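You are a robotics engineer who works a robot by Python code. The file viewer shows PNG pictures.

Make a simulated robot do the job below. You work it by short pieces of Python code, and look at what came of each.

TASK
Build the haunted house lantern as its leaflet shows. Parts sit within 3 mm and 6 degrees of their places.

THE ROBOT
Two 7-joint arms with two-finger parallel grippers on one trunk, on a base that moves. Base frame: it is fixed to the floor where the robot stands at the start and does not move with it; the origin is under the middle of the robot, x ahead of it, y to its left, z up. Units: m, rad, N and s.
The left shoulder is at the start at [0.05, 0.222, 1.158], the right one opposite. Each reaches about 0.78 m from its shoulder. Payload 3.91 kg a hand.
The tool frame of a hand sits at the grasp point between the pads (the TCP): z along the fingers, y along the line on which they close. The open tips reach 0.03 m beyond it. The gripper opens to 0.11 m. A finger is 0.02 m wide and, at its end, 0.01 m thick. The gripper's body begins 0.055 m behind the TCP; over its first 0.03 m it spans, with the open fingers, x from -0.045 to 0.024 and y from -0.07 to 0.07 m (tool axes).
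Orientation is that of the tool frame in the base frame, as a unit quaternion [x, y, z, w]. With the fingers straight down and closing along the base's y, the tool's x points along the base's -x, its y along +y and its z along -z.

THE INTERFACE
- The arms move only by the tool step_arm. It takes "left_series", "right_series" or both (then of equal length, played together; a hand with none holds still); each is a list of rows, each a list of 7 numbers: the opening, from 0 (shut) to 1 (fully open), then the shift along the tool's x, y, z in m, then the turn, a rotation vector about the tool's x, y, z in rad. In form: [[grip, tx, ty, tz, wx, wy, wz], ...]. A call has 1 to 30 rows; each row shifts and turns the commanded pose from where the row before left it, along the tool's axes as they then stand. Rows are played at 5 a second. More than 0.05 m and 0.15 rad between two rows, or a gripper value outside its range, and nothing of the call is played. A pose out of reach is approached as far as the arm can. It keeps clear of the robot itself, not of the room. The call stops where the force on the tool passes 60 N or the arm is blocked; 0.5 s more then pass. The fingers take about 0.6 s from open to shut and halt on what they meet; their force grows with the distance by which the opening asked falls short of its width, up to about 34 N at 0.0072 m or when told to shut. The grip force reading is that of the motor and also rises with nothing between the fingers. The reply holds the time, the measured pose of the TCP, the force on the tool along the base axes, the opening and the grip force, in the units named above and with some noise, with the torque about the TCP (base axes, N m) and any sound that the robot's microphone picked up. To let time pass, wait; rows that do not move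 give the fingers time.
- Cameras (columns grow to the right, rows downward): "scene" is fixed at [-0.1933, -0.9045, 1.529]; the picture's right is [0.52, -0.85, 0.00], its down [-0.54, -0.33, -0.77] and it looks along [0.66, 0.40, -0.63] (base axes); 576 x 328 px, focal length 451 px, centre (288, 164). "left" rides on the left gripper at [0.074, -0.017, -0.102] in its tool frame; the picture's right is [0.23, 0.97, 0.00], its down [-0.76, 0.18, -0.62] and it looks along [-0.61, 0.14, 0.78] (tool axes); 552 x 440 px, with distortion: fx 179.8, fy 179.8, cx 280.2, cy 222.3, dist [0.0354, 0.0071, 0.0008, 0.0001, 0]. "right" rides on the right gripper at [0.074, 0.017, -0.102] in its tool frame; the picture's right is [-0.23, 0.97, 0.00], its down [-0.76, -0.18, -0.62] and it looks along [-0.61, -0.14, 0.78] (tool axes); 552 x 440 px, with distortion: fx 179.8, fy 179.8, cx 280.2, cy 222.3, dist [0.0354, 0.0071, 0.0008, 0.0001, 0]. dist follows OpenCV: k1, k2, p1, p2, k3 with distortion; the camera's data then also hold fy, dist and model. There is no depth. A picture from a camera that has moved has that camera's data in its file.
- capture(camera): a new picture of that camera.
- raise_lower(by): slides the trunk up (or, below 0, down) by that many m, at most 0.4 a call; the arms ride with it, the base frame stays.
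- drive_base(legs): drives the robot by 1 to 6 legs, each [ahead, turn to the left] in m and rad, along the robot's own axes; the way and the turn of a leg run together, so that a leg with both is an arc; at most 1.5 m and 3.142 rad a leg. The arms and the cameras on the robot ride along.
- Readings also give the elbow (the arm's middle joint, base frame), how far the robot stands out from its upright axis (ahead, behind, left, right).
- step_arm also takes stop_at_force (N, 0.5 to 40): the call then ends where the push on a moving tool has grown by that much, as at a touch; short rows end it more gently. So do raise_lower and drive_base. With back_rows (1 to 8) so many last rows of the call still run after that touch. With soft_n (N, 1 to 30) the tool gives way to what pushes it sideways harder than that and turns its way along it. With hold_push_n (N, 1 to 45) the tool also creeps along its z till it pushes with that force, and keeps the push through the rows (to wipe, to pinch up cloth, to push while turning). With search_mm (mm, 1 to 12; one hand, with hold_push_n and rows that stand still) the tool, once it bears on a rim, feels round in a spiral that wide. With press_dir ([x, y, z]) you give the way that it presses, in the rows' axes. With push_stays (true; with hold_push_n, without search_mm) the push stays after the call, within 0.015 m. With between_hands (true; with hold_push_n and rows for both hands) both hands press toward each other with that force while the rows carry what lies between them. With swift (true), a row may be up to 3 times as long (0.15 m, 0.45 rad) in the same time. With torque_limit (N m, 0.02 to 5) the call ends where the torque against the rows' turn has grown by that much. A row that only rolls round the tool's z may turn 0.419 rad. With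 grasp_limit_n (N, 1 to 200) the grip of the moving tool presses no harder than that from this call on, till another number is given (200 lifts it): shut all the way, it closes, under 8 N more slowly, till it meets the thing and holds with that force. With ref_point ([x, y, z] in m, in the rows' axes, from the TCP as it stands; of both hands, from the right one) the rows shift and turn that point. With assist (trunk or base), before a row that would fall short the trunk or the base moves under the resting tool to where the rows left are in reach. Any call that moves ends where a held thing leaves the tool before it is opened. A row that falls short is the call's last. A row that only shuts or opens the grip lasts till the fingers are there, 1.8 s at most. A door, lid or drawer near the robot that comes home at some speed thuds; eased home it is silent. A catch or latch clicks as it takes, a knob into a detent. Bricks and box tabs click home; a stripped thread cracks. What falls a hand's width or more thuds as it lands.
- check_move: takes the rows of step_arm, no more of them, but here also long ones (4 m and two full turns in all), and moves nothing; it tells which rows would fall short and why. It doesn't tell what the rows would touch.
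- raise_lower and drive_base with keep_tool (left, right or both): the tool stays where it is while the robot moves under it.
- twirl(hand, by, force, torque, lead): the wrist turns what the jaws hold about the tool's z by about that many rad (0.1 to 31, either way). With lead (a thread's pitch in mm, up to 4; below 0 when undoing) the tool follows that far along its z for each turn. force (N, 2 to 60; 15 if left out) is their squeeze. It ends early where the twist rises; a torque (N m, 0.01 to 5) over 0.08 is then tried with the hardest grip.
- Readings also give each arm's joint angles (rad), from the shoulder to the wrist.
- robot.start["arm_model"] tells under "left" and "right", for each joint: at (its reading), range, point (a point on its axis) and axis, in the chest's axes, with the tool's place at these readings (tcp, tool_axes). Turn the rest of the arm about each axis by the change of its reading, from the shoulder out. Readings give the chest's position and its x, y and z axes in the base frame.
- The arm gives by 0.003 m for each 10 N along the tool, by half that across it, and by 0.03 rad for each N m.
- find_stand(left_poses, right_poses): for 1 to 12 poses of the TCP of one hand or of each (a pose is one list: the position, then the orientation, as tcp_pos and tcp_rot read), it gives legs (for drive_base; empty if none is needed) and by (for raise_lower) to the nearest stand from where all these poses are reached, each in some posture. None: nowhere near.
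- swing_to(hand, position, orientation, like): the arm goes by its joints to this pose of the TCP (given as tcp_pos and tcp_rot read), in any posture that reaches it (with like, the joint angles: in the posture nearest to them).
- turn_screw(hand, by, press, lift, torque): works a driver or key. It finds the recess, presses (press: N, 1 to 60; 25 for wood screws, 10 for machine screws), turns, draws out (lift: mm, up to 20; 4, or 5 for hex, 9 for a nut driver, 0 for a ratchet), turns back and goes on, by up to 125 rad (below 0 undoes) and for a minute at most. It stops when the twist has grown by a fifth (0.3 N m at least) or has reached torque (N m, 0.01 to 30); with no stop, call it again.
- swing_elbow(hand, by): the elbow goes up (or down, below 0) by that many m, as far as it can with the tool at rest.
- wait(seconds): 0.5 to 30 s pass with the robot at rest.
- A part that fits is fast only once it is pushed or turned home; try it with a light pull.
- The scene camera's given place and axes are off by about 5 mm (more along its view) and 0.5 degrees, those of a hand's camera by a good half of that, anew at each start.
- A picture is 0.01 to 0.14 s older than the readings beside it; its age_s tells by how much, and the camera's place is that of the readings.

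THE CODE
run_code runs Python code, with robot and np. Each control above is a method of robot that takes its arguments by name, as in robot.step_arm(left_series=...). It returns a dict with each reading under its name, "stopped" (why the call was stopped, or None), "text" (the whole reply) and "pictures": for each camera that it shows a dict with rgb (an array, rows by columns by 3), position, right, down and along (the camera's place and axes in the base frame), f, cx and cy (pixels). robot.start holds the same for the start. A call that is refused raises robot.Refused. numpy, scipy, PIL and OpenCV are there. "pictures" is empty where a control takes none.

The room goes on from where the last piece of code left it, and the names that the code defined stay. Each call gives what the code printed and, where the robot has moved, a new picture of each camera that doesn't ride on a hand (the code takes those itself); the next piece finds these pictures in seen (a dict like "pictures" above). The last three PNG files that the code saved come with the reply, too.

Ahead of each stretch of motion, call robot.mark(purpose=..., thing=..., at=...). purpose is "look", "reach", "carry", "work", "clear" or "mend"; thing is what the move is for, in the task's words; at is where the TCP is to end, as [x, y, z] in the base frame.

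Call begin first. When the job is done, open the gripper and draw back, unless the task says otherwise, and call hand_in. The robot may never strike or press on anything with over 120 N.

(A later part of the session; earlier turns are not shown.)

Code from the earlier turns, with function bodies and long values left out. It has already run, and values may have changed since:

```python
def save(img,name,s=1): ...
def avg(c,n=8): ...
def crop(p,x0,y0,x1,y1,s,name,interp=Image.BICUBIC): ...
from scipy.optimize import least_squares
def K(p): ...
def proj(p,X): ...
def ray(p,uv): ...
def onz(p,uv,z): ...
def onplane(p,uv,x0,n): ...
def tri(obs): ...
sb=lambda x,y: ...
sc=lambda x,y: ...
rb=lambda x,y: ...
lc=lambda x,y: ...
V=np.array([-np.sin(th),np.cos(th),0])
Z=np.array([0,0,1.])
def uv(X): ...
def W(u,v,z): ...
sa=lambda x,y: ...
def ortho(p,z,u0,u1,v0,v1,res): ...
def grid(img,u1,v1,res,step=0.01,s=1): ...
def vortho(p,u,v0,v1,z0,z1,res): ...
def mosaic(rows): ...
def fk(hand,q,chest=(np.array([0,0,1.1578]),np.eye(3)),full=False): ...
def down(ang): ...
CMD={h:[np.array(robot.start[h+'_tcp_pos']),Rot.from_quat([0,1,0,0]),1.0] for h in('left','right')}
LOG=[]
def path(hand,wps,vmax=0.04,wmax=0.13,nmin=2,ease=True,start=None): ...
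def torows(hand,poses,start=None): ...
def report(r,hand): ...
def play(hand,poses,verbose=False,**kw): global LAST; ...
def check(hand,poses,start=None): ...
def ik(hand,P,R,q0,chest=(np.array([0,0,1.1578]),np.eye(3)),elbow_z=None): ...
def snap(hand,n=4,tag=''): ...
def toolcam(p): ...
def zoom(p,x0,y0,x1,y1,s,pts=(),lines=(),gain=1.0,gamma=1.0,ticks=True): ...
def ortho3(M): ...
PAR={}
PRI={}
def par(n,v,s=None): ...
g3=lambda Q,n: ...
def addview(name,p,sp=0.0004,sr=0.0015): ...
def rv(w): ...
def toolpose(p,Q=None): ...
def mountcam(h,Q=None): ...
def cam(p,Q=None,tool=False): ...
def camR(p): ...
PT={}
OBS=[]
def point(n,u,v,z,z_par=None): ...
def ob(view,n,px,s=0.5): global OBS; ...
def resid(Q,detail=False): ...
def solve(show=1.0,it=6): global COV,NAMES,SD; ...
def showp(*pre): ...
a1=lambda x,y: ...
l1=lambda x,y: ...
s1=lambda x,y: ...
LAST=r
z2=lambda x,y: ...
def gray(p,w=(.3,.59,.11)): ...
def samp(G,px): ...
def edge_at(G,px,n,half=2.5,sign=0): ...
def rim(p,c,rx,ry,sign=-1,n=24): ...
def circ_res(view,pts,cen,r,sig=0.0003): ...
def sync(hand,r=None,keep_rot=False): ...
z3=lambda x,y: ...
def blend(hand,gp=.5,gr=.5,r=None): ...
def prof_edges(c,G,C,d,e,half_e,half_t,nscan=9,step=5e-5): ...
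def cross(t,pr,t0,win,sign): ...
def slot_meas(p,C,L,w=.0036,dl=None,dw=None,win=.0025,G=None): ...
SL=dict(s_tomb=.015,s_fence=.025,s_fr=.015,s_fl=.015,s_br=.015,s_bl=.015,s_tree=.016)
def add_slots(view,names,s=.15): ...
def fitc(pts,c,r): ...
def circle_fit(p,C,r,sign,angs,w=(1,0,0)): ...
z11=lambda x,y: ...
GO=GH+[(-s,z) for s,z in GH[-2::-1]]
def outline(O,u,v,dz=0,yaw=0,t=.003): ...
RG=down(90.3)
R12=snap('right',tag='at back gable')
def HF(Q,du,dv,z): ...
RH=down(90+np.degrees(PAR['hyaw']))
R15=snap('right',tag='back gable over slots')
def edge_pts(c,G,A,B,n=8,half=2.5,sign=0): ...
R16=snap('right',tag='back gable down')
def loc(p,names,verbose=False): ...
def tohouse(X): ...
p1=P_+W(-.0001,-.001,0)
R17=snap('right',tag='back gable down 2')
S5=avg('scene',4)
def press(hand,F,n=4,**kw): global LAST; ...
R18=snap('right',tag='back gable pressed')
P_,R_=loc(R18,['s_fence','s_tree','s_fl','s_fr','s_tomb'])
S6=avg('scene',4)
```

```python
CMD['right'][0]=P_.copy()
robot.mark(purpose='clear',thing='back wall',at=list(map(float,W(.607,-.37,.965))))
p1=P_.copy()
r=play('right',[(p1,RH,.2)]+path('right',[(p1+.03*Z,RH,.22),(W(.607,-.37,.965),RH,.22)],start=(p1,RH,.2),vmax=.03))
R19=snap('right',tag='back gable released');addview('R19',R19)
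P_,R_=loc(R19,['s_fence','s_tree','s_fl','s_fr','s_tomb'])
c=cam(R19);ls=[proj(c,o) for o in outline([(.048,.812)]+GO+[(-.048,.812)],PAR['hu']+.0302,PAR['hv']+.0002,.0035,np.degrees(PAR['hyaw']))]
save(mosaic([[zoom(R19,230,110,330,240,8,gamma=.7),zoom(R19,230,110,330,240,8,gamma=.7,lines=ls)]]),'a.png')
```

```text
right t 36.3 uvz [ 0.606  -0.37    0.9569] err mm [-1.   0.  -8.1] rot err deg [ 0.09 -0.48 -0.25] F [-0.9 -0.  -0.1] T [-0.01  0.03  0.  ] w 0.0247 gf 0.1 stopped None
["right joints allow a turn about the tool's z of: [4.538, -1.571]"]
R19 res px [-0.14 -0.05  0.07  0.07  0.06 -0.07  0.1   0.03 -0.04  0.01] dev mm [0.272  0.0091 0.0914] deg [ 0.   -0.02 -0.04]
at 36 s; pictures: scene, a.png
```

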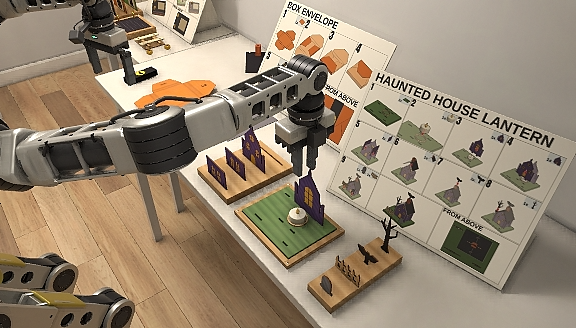

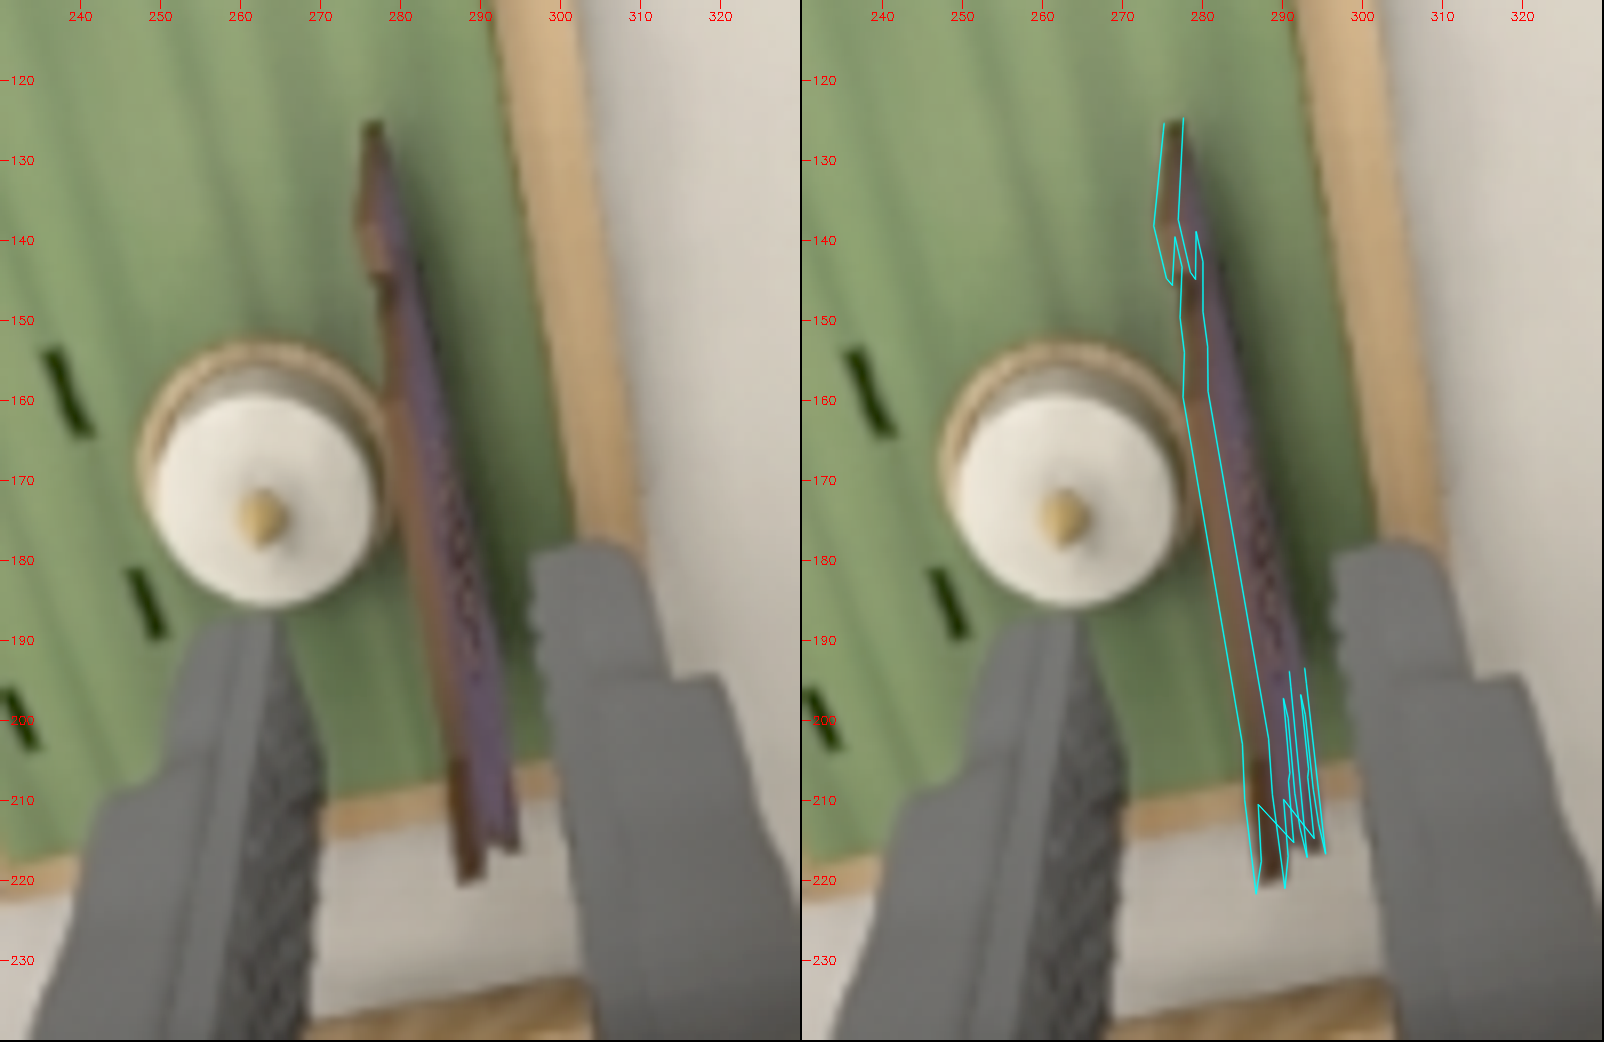

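```python
CMD['right'][0]=P_.copy();blend('right',0,.75)
Pg=W(.6072,-.1733,.912)
robot.mark(purpose='reach',thing='front wall',at=list(map(float,Pg)))
r=play('right',path('right',[(W(.607,-.28,.972),RG,.24),(W(.6072,-.19,.962),RG,.24),(W(.6072,-.1735,.94),RG,.2),(Pg,RG,.13)],vmax=.035))
R20=snap('right',tag='at front gable');addview('R20',R20)
c=cam(R20);ls=[proj(c,o) for o in outline(GO,.6072,-.1733,0,.3)]
save(mosaic([[zoom(R20,230,98,330,260,7,gamma=.7),zoom(R20,230,98,330,260,7,gamma=.7,lines=ls),zoom(R12,250,98,310,260,7,gamma=.7)]]),'a.png')
```

```text
right t 38.6 uvz [ 0.6058 -0.174   0.9124] err mm [-1.4 -0.7  0.4] rot err deg [-0.03  0.16  0.1 ] F [ 0.3 -0.7  0. ] T [-0.01  0.03 -0.03] w 0.0142 gf 0.0 stopped None
["right joints allow a turn about the tool's z of: [4.189, -2.094]"]
at 39 s; pictures: scene, a.png
```

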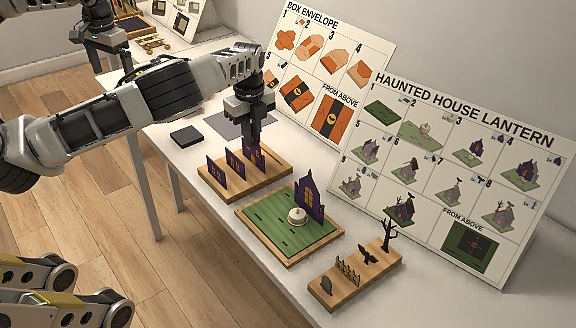

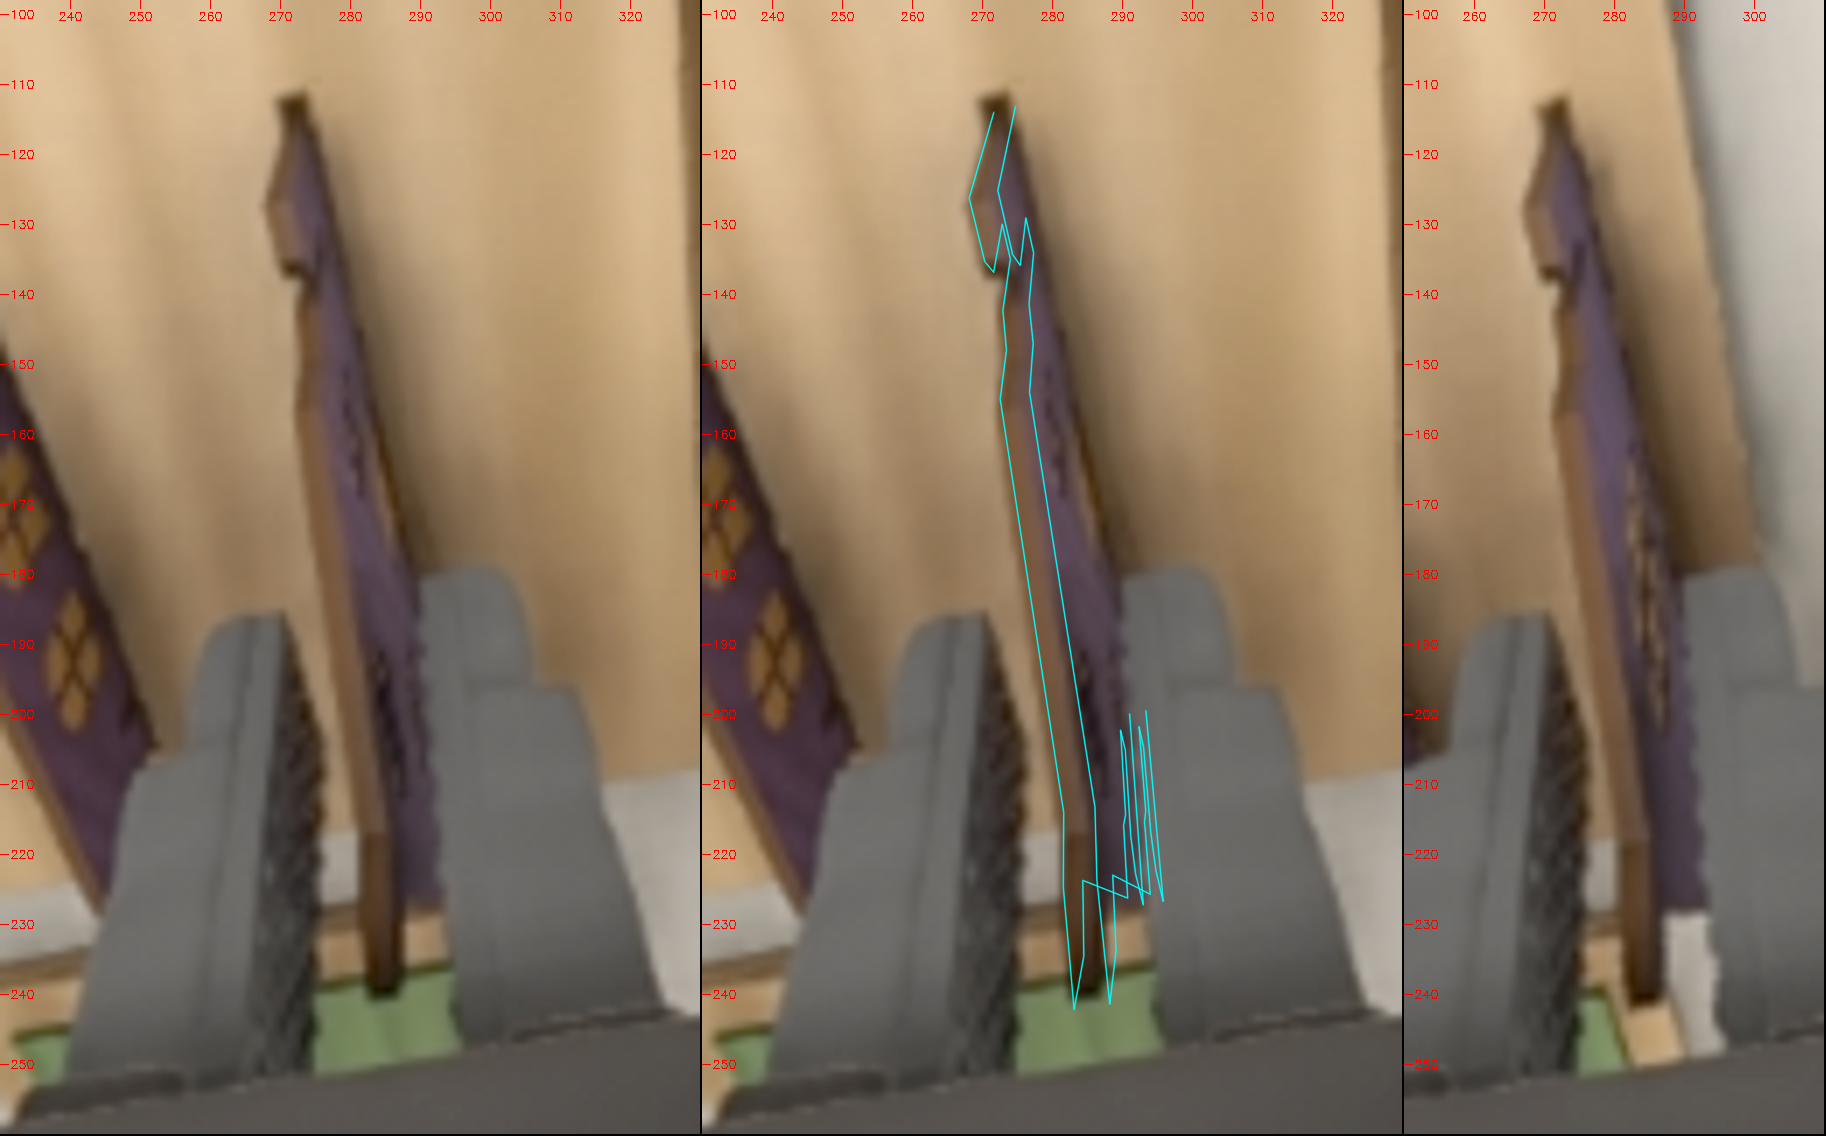

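```python
blend('right',.5,.2)
Pg=CMD['right'][0]+W(.0006,0,0)
r=play('right',[(Pg,RG,0.)])
Ps=HF(PAR,-.0301,0,.929)+W(.0004,0,0)
robot.mark(purpose='carry',thing='front wall',at=list(map(float,Ps)))
if r['right_grip_force']>20 and r['right_gripper_width']>.001:
    ps=path('right',[(Pg+.024*Z,RG)],vmax=.008,ease=False)
    ps+=path('right',[(Pg+.046*Z-.008*V,RG),(W(.585,-.25,.965),RH),(W(.551,-.35,.958),RH),(Ps+.012*Z,RH),(Ps,RH)],start=ps[-1],vmax=.033)
    r=play('right',ps)
R21=snap('right',tag='front gable over slots');addview('R21',R21)
save(zoom(R21,210,50,370,230,8,gamma=.7),'a.png')
```

```text
right t 39.1 uvz [ 0.6063 -0.174   0.9125] err mm [-0.8 -0.4  0.3] rot err deg [-0.09  0.06  0.01] F [0.8 0.4 0.9] T [ 0.01 -0.1  -0.09] w 0.0025 gf 34.0 stopped None
["right joints allow a turn about the tool's z of: [4.189, -2.094]"]
right t 42.3 uvz [ 0.5496 -0.3886  0.929 ] err mm [ 2.5 -1.3  0. ] rot err deg [-0.19  0.13 -0.09] F [-0.1  0.1 -0.4] T [ 0.01 -0.02  0.  ] w 0.0025 gf 33.9 stopped None
["right joints allow a turn about the tool's z of: [4.189, -1.571]"]
at 42 s; pictures: scene, a.png
```

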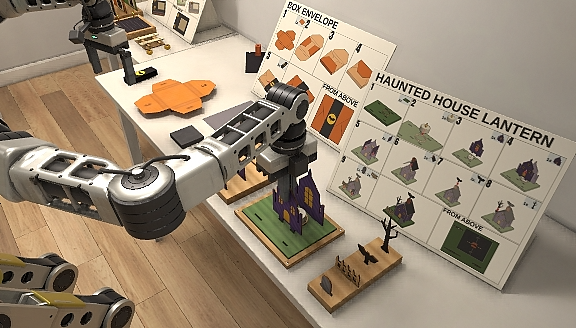

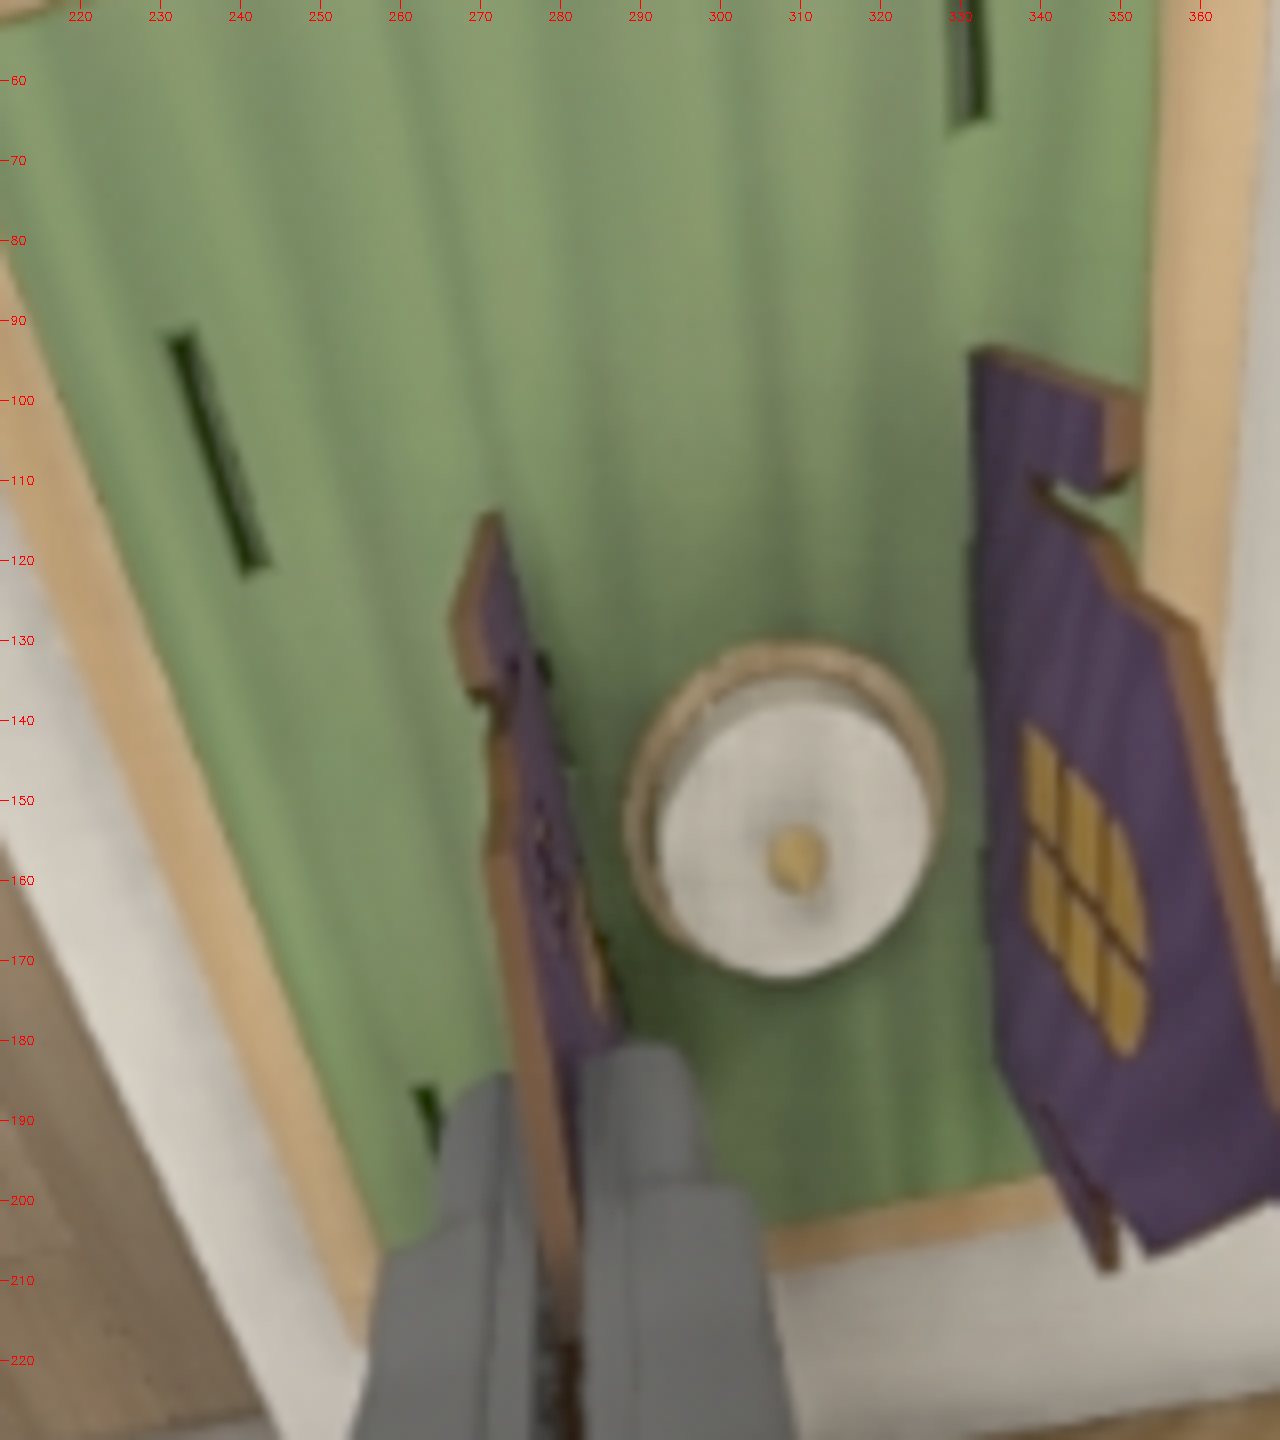

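```python
addview('R21',R21,sp=.0012)
P_,R_=loc(R21,['s_fence','s_tree'],True)
tc=cam(R21,tool=True);G=gray(R21,(0,1,0))
print([np.round(onz(tc,q,.1005)*1e3,1) for q in edge_pts(tc,G,[.046,.001,.100],[.036,.001,.100],4)])
print([np.round(onplane(tc,q,[.048,0,0],[1,0,0])*1e3,1) for q in edge_pts(tc,G,[.048,-.0018,.09],[.048,-.0018,.045],4,1.8)])
print('tool',uv(P_),'tabs',tohouse(P_+R_@[.0203,-.00045,.1095]),tohouse(P_+R_@[-.0197,-.00045,.1095]))
print(LAST['right_joint angles'],LAST['chest position'],LAST['right_elbow'])
save(mosaic([[zoom(R15,255,105,295,175,14,gamma=.7),zoom(R21,255,105,295,175,14,gamma=.7)]]),'a.png')
S7=avg('scene',4);S7['hand']='scene';save(vortho(cam(S7),.5452,-.45,-.32,.80,.95,.0002),'b.png')
```

```text
s_fence [0.0363 0.0063 0.    ] w 4.41 l 25.20
s_tree [-0.0007 -0.005   0.    ] w 4.26 l 15.09
R21 res px [-0.03  0.02  0.   -0.01] dev mm [-2.2377  0.4367  0.599 ] deg [0.01 0.02 0.02]
[array([ 45.9,   0.8, 100.5]), array([ 42.6,   0.7, 100.5]), array([ 39.3,   0.9, 100.5]), array([ 35.9,   1. , 100.5])]
[array([48. , -2.1, 91. ]), array([48. , -1.9, 75.4]), array([48. , -2. , 60.6]), array([48. , -1.9, 45.3])]
tool [ 0.5473 -0.3882  0.9296] tabs [-30.1499  19.046    5.6741] [-30.181  -20.9538   5.8005]
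[-0.422, 1.684, 0.464, 1.433, -1.475, 1.627, -1.29] [0.0004, -0.001, 1.0702] [0.0866, -0.5169, 1.1034]
at 42 s; pictures: a.png, b.png
```

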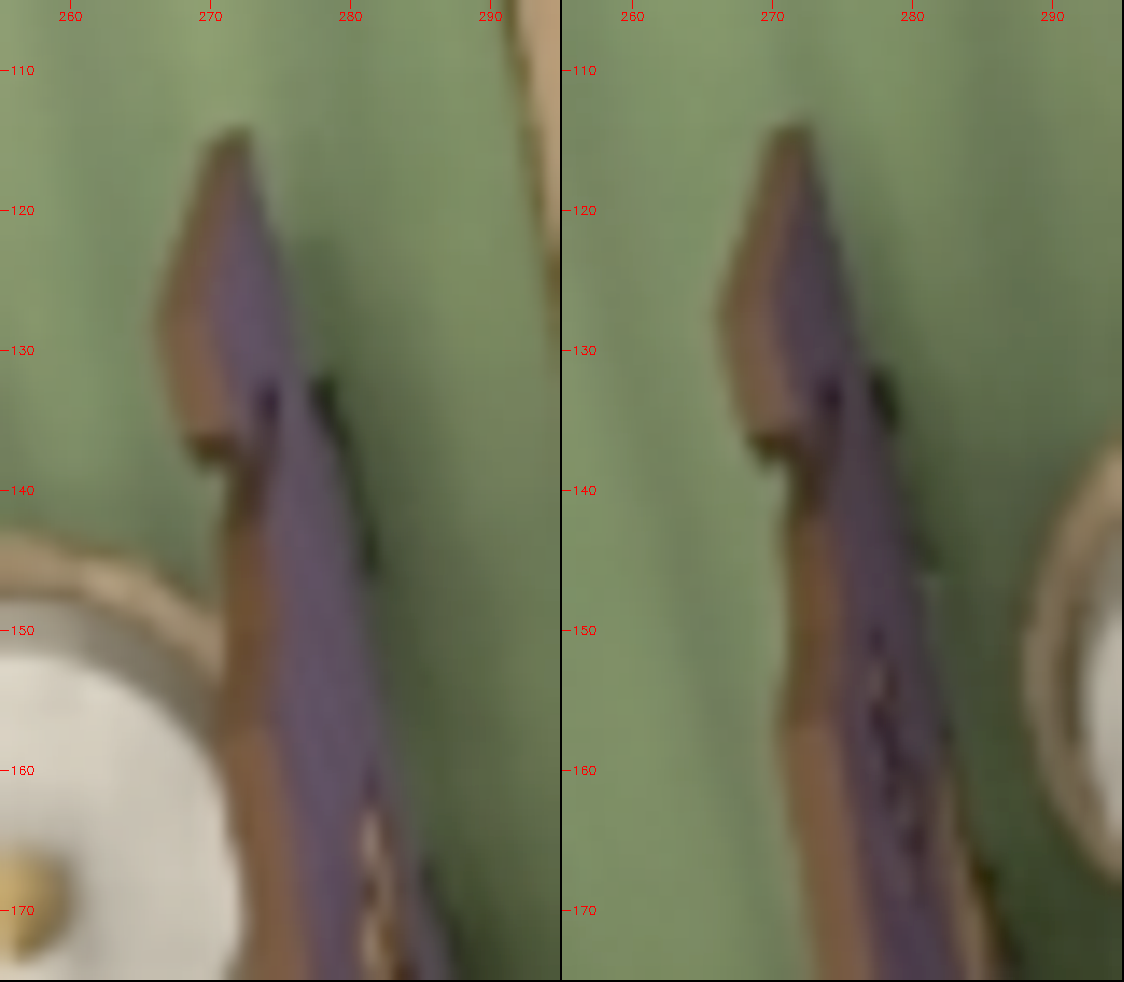

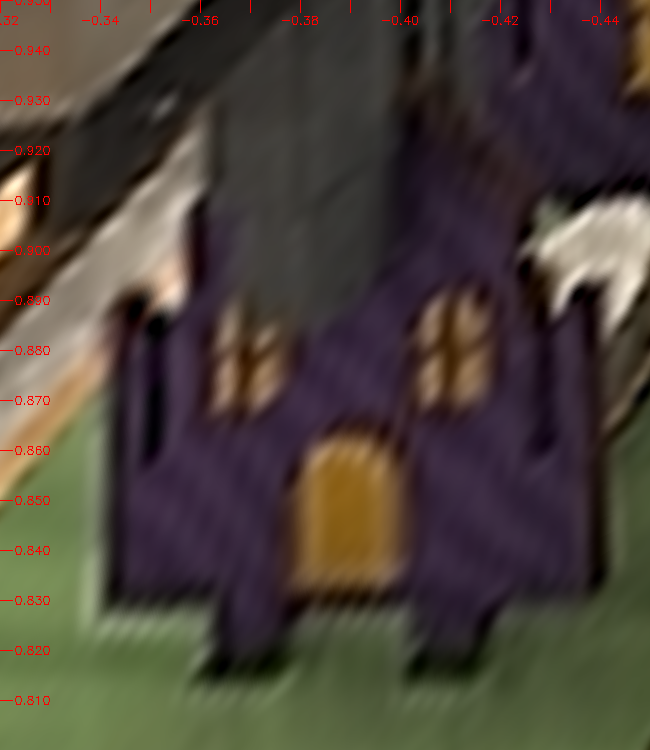

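```python
robot.mark(purpose='work',thing='front wall',at=list(map(float,W(.5467,-.3873,.916))))
p1=CMD['right'][0]+W(0,.0003,0)
r=play('right',[(p1-z*Z,RH,0.) for z in(.002,.004,.006,.008,.010,.012,.014,.016,.018)],stop_at_force=7)
R22=snap('right',tag='front gable down');addview('R22',R22,sp=.0008)
P_,R_=loc(R22,['s_fence','s_tree'])
print('tool',uv(P_),'tabs',tohouse(P_+R_@[.0203,-.00045,.1095]),tohouse(P_+R_@[-.0197,-.00045,.1095]))
S7=avg('scene',4);S7['hand']='scene'
save(mosaic([[zoom(R22,230,80,320,230,5,gamma=.7),vortho(cam(S7),.5452,-.45,-.32,.80,.95,.0002)]]),'a.png')
```

```text
right t 44.8 uvz [ 0.5483 -0.3862  0.9156] err mm [1.2 0.8 4.6] rot err deg [-0.19  0.13 -0.09] F [-0.4 -0.5  0.5] T [-0.01  0.04 -0.02] w 0.0025 gf 34.3 stopped stopped in row 9 (right hand): the force on the tool changed by as much as was asked; the commanded pose now lies on the row's line, as far along as the tool got
["right joints allow a turn about the tool's z of: [4.189, -1.571]", "stopped in row 9 (right hand): the force on the tool changed by as much as was asked; the commanded pose now lies on the row's line, as far along as the tool got"]
R22 res px [-0.06  0.04  0.04  0.  ] dev mm [-0.6266 -0.8235  0.9121] deg [-0.01  0.01  0.  ]
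tool [ 0.5477 -0.387   0.9165] tabs [-29.7792  20.1602  -7.4176] [-29.8195 -19.8396  -7.2819]
at 45 s; pictures: scene, a.png
```

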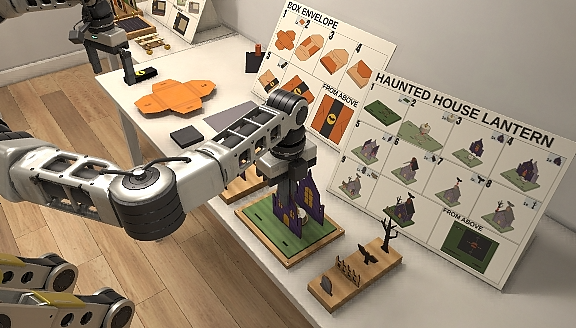

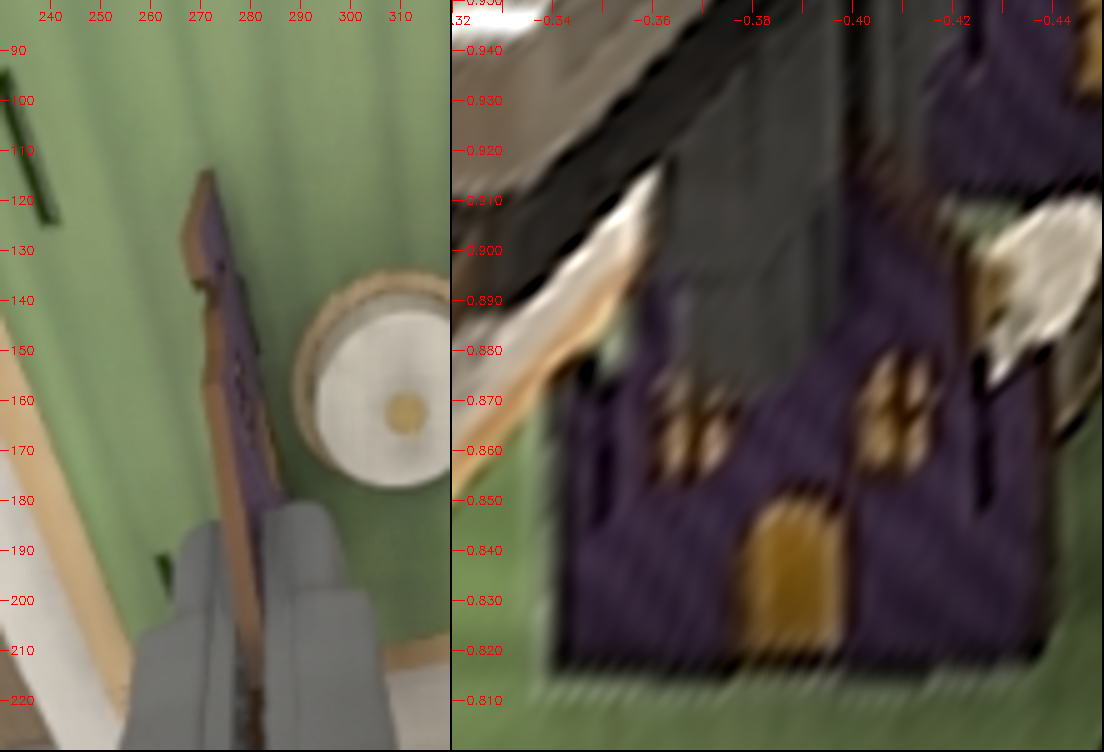

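```python
CMD['right'][0]=np.array([p1[0],p1[1],P_[2]-.0003])
p1=CMD['right'][0].copy()
robot.mark(purpose='clear',thing='front wall',at=list(map(float,W(.548,-.365,.965))))
r=play('right',[(p1,RH,.2)]+path('right',[(p1+.03*Z,RH,.22),(W(.548,-.365,.965),RH,.22)],start=(p1,RH,.2),vmax=.03))
R23=snap('right',tag='front gable released');addview('R23',R23,sp=.0007)
Pg=W(.5550,-.1734,.8835)
robot.mark(purpose='reach',thing='side wall',at=list(map(float,Pg)))
blend('right',.4,.3)
r=play('right',path('right',[(W(.553,-.27,.955),RG,.22),(W(.555,-.185,.925),RG,.2),(W(.555,-.1737,.902),RG,.16),(Pg,RG,.13)],vmax=.035))
R24=snap('right',tag='at side wall 2');addview('R24',R24)
SH=[(.041,.803),(.041,.869)];SO=SH+[(-s,z) for s,z in SH[::-1]]
c=cam(R24);ls=[proj(c,o) for o in outline(SO,.555,-.1734,0,.3)]
save(mosaic([[zoom(R24,230,110,330,250,8,gamma=.7),zoom(R24,230,110,330,250,8,gamma=.7,lines=ls)]]),'a.png')
P_,R_=loc(R23,['s_fence','s_tree'])
GO2=[(.048,.812)]+GO+[(-.048,.812)]
c=cam(R23);ls=[proj(c,o) for o in outline(GO2,PAR['hu']+.0302,PAR['hv']+.0002,.0035,np.degrees(PAR['hyaw']))+outline(GO2,PAR['hu']-.0302,PAR['hv']-.0002,.0035,np.degrees(PAR['hyaw']))]
save(mosaic([[zoom(R23,255,100,375,240,7,gamma=.7),zoom(R23,255,100,375,240,7,gamma=.7,lines=ls)]]),'b.png')
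```

```text
right t 46.5 uvz [ 0.5492 -0.3655  0.9645] err mm [ 1.2 -0.5 -0.5] rot err deg [-0.19  0.13 -0.09] F [-0.1  0.4 -0.3] T [-0.    0.01  0.02] w 0.0247 gf 0.1 stopped None
["right joints allow a turn about the tool's z of: [4.189, -1.745]"]
right t 49.0 uvz [ 0.5541 -0.1731  0.8846] err mm [-0.9  0.3  1.1] rot err deg [ 0.13 -0.22  0.01] F [0.4 0.4 0.1] T [-0.01 -0.    0.02] w 0.0139 gf 0.1 stopped None
["right joints allow a turn about the tool's z of: [4.014, -2.269]"]
R23 res px [-0.03  0.08 -0.01 -0.06] dev mm [-0.7648  0.1482  0.256 ] deg [0.01 0.03 0.04]
at 49 s; pictures: scene, a.png, b.png
```

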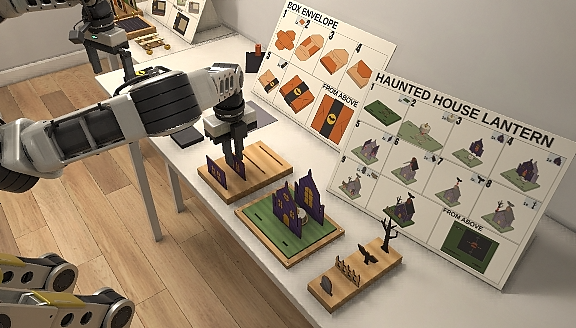

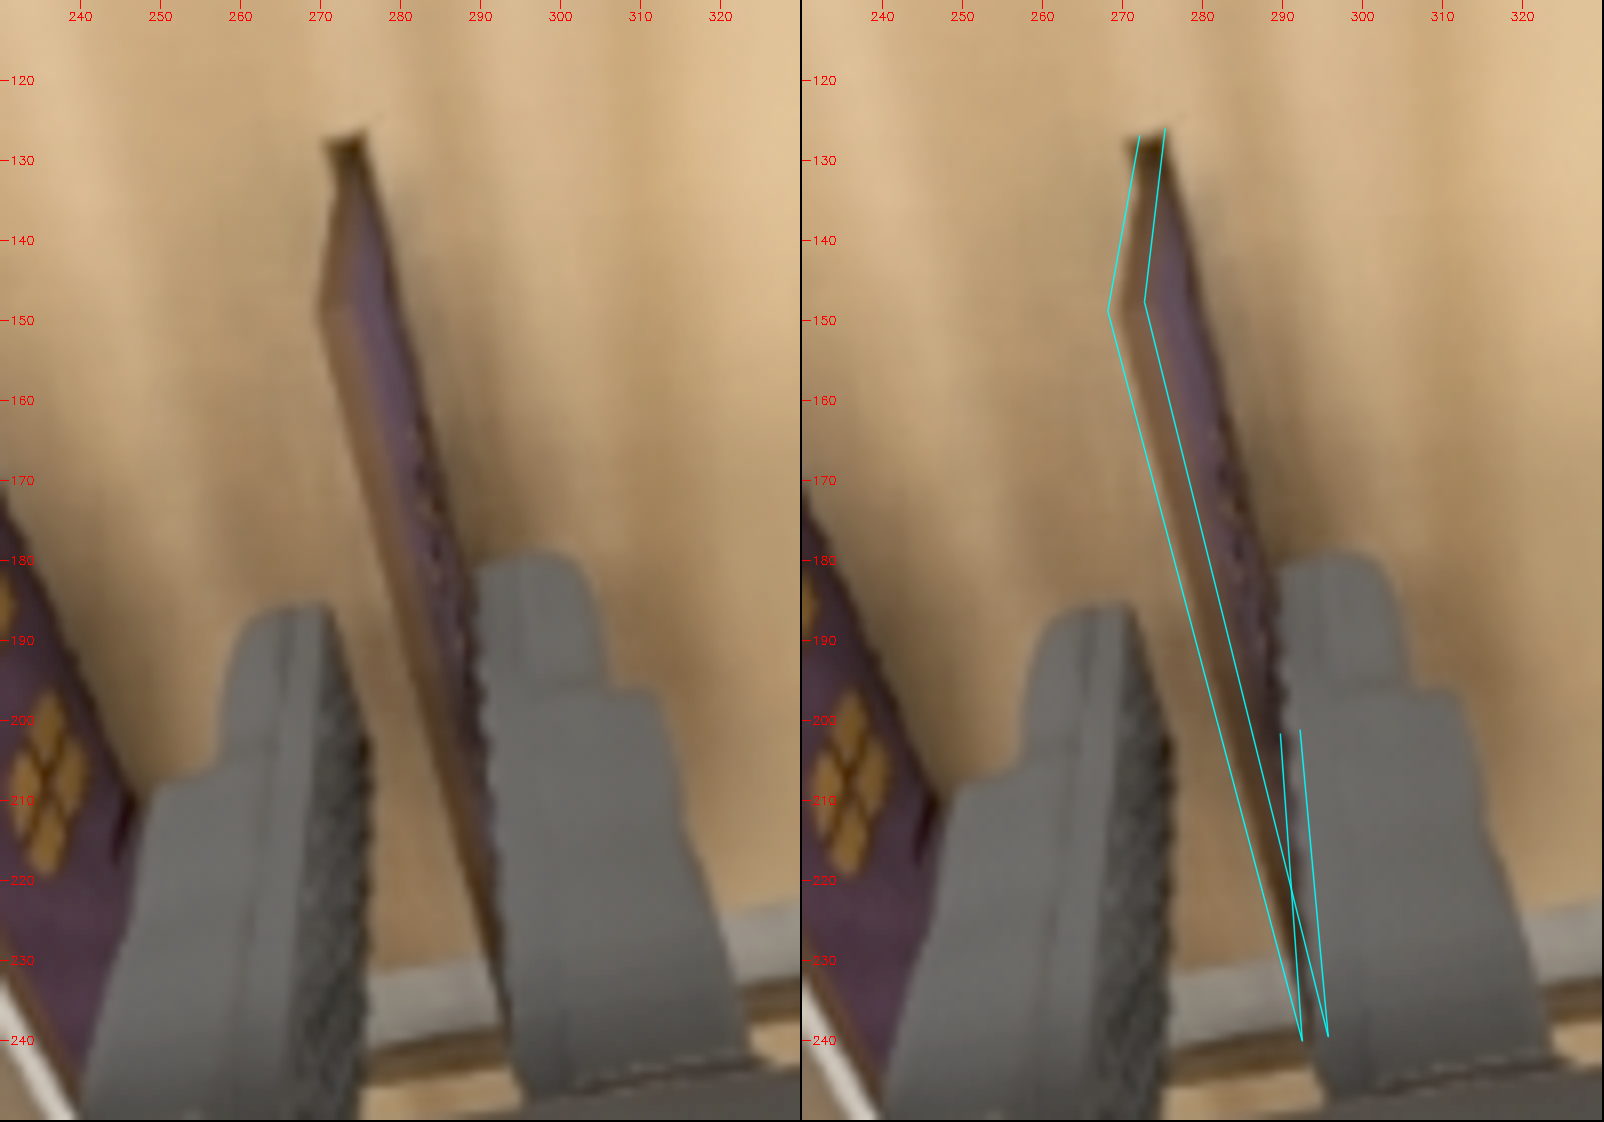

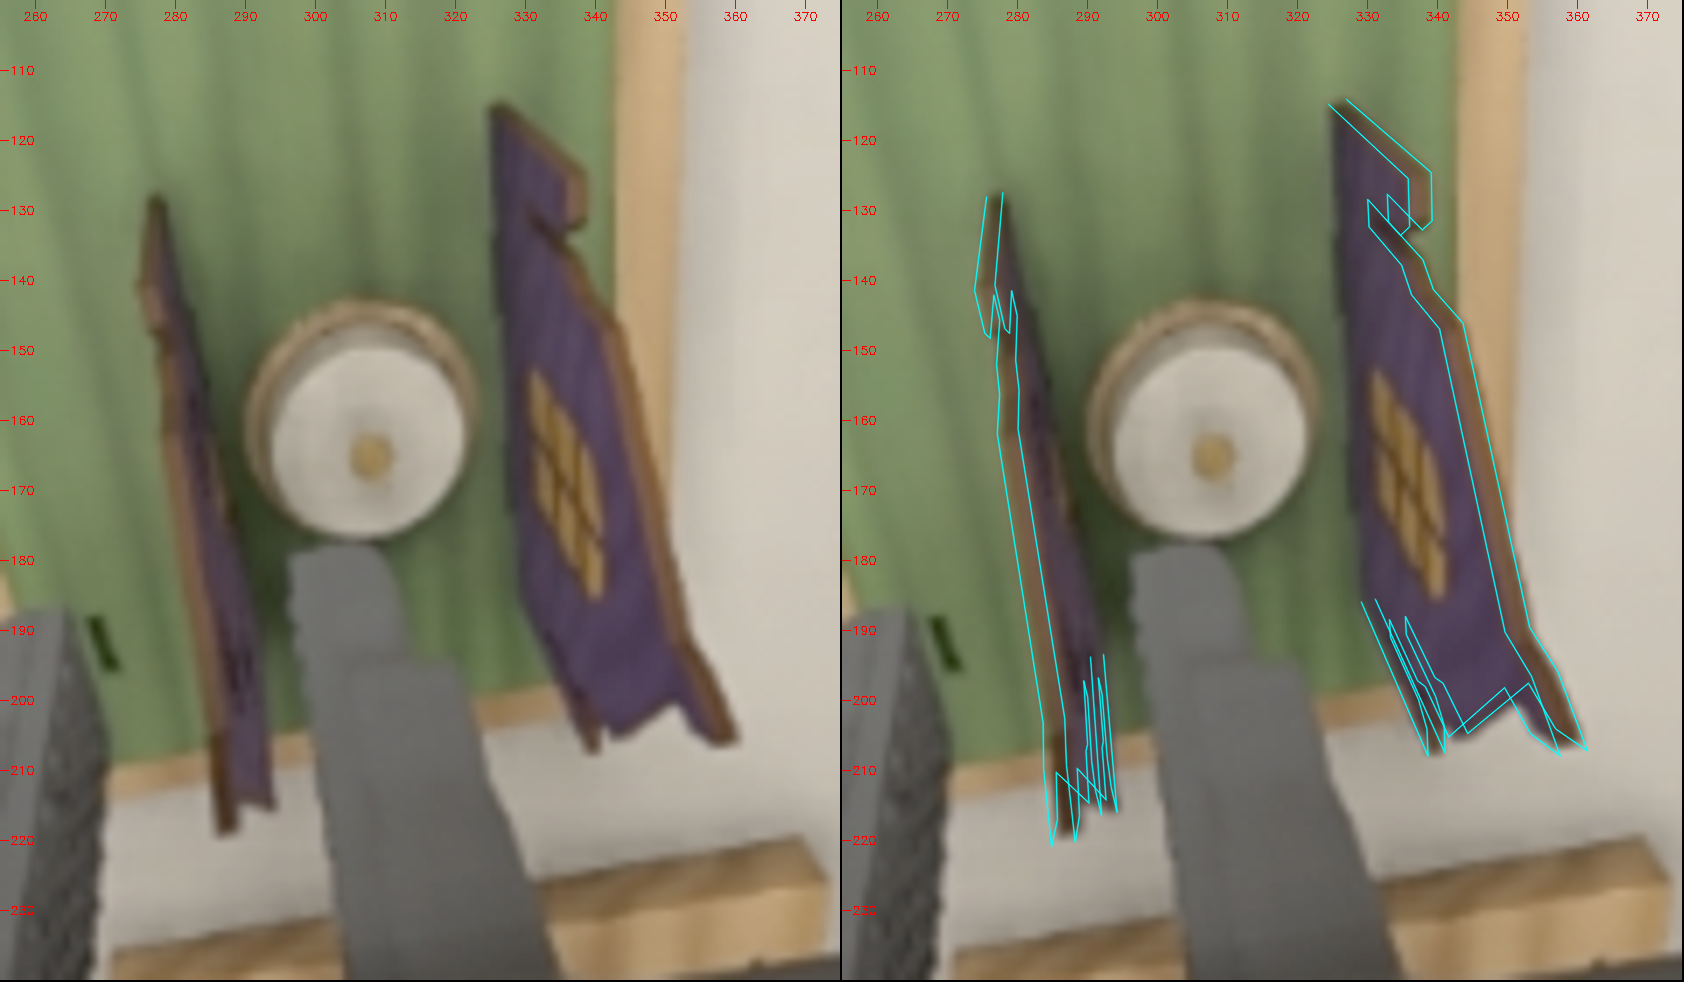

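```python
tc=cam(R24,tool=True);G=gray(R24,(.5,.5,0))
print([np.round(onz(tc,q,.0155)*1e3,2) for q in edge_pts(tc,G,[.038,.0003,.0155],[-.025,.0003,.0155],8,1.8)])
print([np.round(onplane(tc,q,[.041,0,0],[1,0,0])*1e3,1) for q in edge_pts(tc,G,[.041,.0003,.05],[.041,.0003,.02],4,1.8)])
print(proj(tc,[[.041,.0018,.0155]]))
ob('R24','e2',(230+344/8,110+134/8));P_,R_=loc(R24,[]);print(uv(P_))
```

```text
[array([37.99,  0.01, 15.5 ]), array([28.99,  0.03, 15.5 ]), array([19.99, -0.02, 15.5 ]), array([10.98,  0.03, 15.5 ]), array([ 1.99,  0.09, 15.5 ]), array([-7.03, -0.01, 15.5 ]), array([-16.02,   0.11,  15.5 ]), array([-25.02,   0.14,  15.5 ])]
[array([41. ,  0.3, 50. ]), array([41. ,  0.1, 40.3]), array([41. ,  0.2, 30.1]), array([41. ,  0.4, 19.9])]
[[271.7899 147.4516]]
R24 res px [-0.1   0.11] dev mm [-0.3492 -0.2559  0.0667] deg [-0.01  0.02  0.01]
[ 0.5537 -0.1733  0.8847]
at 49 s; pictures: none, as the robot has not moved
```

```python
Pg=CMD['right'][0]+W(.0017,0,0)
r=play('right',[(Pg,RG,.11),(Pg,RG,0.)])
R25=snap('right',2,tag='gripped side wall 2');addview('R25',R25)
RS=down(np.degrees(PAR['hyaw']))
Ps=HF(PAR,0,.0375+.001,.967)
robot.mark(purpose='carry',thing='side wall',at=list(map(float,Ps)))
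if r['right_grip_force']>20 and r['right_gripper_width']>.001:
    ps=path('right',[(Pg+.024*Z,RG)],vmax=.008,ease=False)
    ps+=path('right',[(Pg+.075*Z+W(.01,-.02,0),down(78)),(W(.577,-.29,.972),RS),(Ps,RS)],start=ps[-1],vmax=.028)
    print(len(ps));check('right',ps)
    r=play('right',ps)
R26=snap('right',tag='side wall over notches');addview('R26',R26,sp=.001)
save(zoom(R26,180,60,400,260,7,gamma=.7),'a.png')
S8=avg('scene',4);S8['hand']='scene';save(zoom(S8,260,140,350,245,12),'b.png')
```

```text
right t 49.5 uvz [ 0.5558 -0.1728  0.883 ] err mm [-0.9  0.6 -0.5] rot err deg [ 0.19 -0.13  0.01] F [-0.2 -1.2 -0.6] T [-0.03  0.01 -0.03] w 0.0018 gf 34.5 stopped None
["right joints allow a turn about the tool's z of: [4.014, -2.269]"]
21
every row is in reach
right t 54.2 uvz [ 0.5779 -0.3496  0.9674] err mm [ 1.4 -1.   0.4] rot err deg [0.07 0.25 0.04] F [-0.2 -0.3  0.5] T [ 0.   -0.01 -0.04] w 0.0018 gf 34.2 stopped None
["right joints allow a turn about the tool's z of: [3.142, -3.316]"]
at 54 s; pictures: scene, a.png, b.png
```

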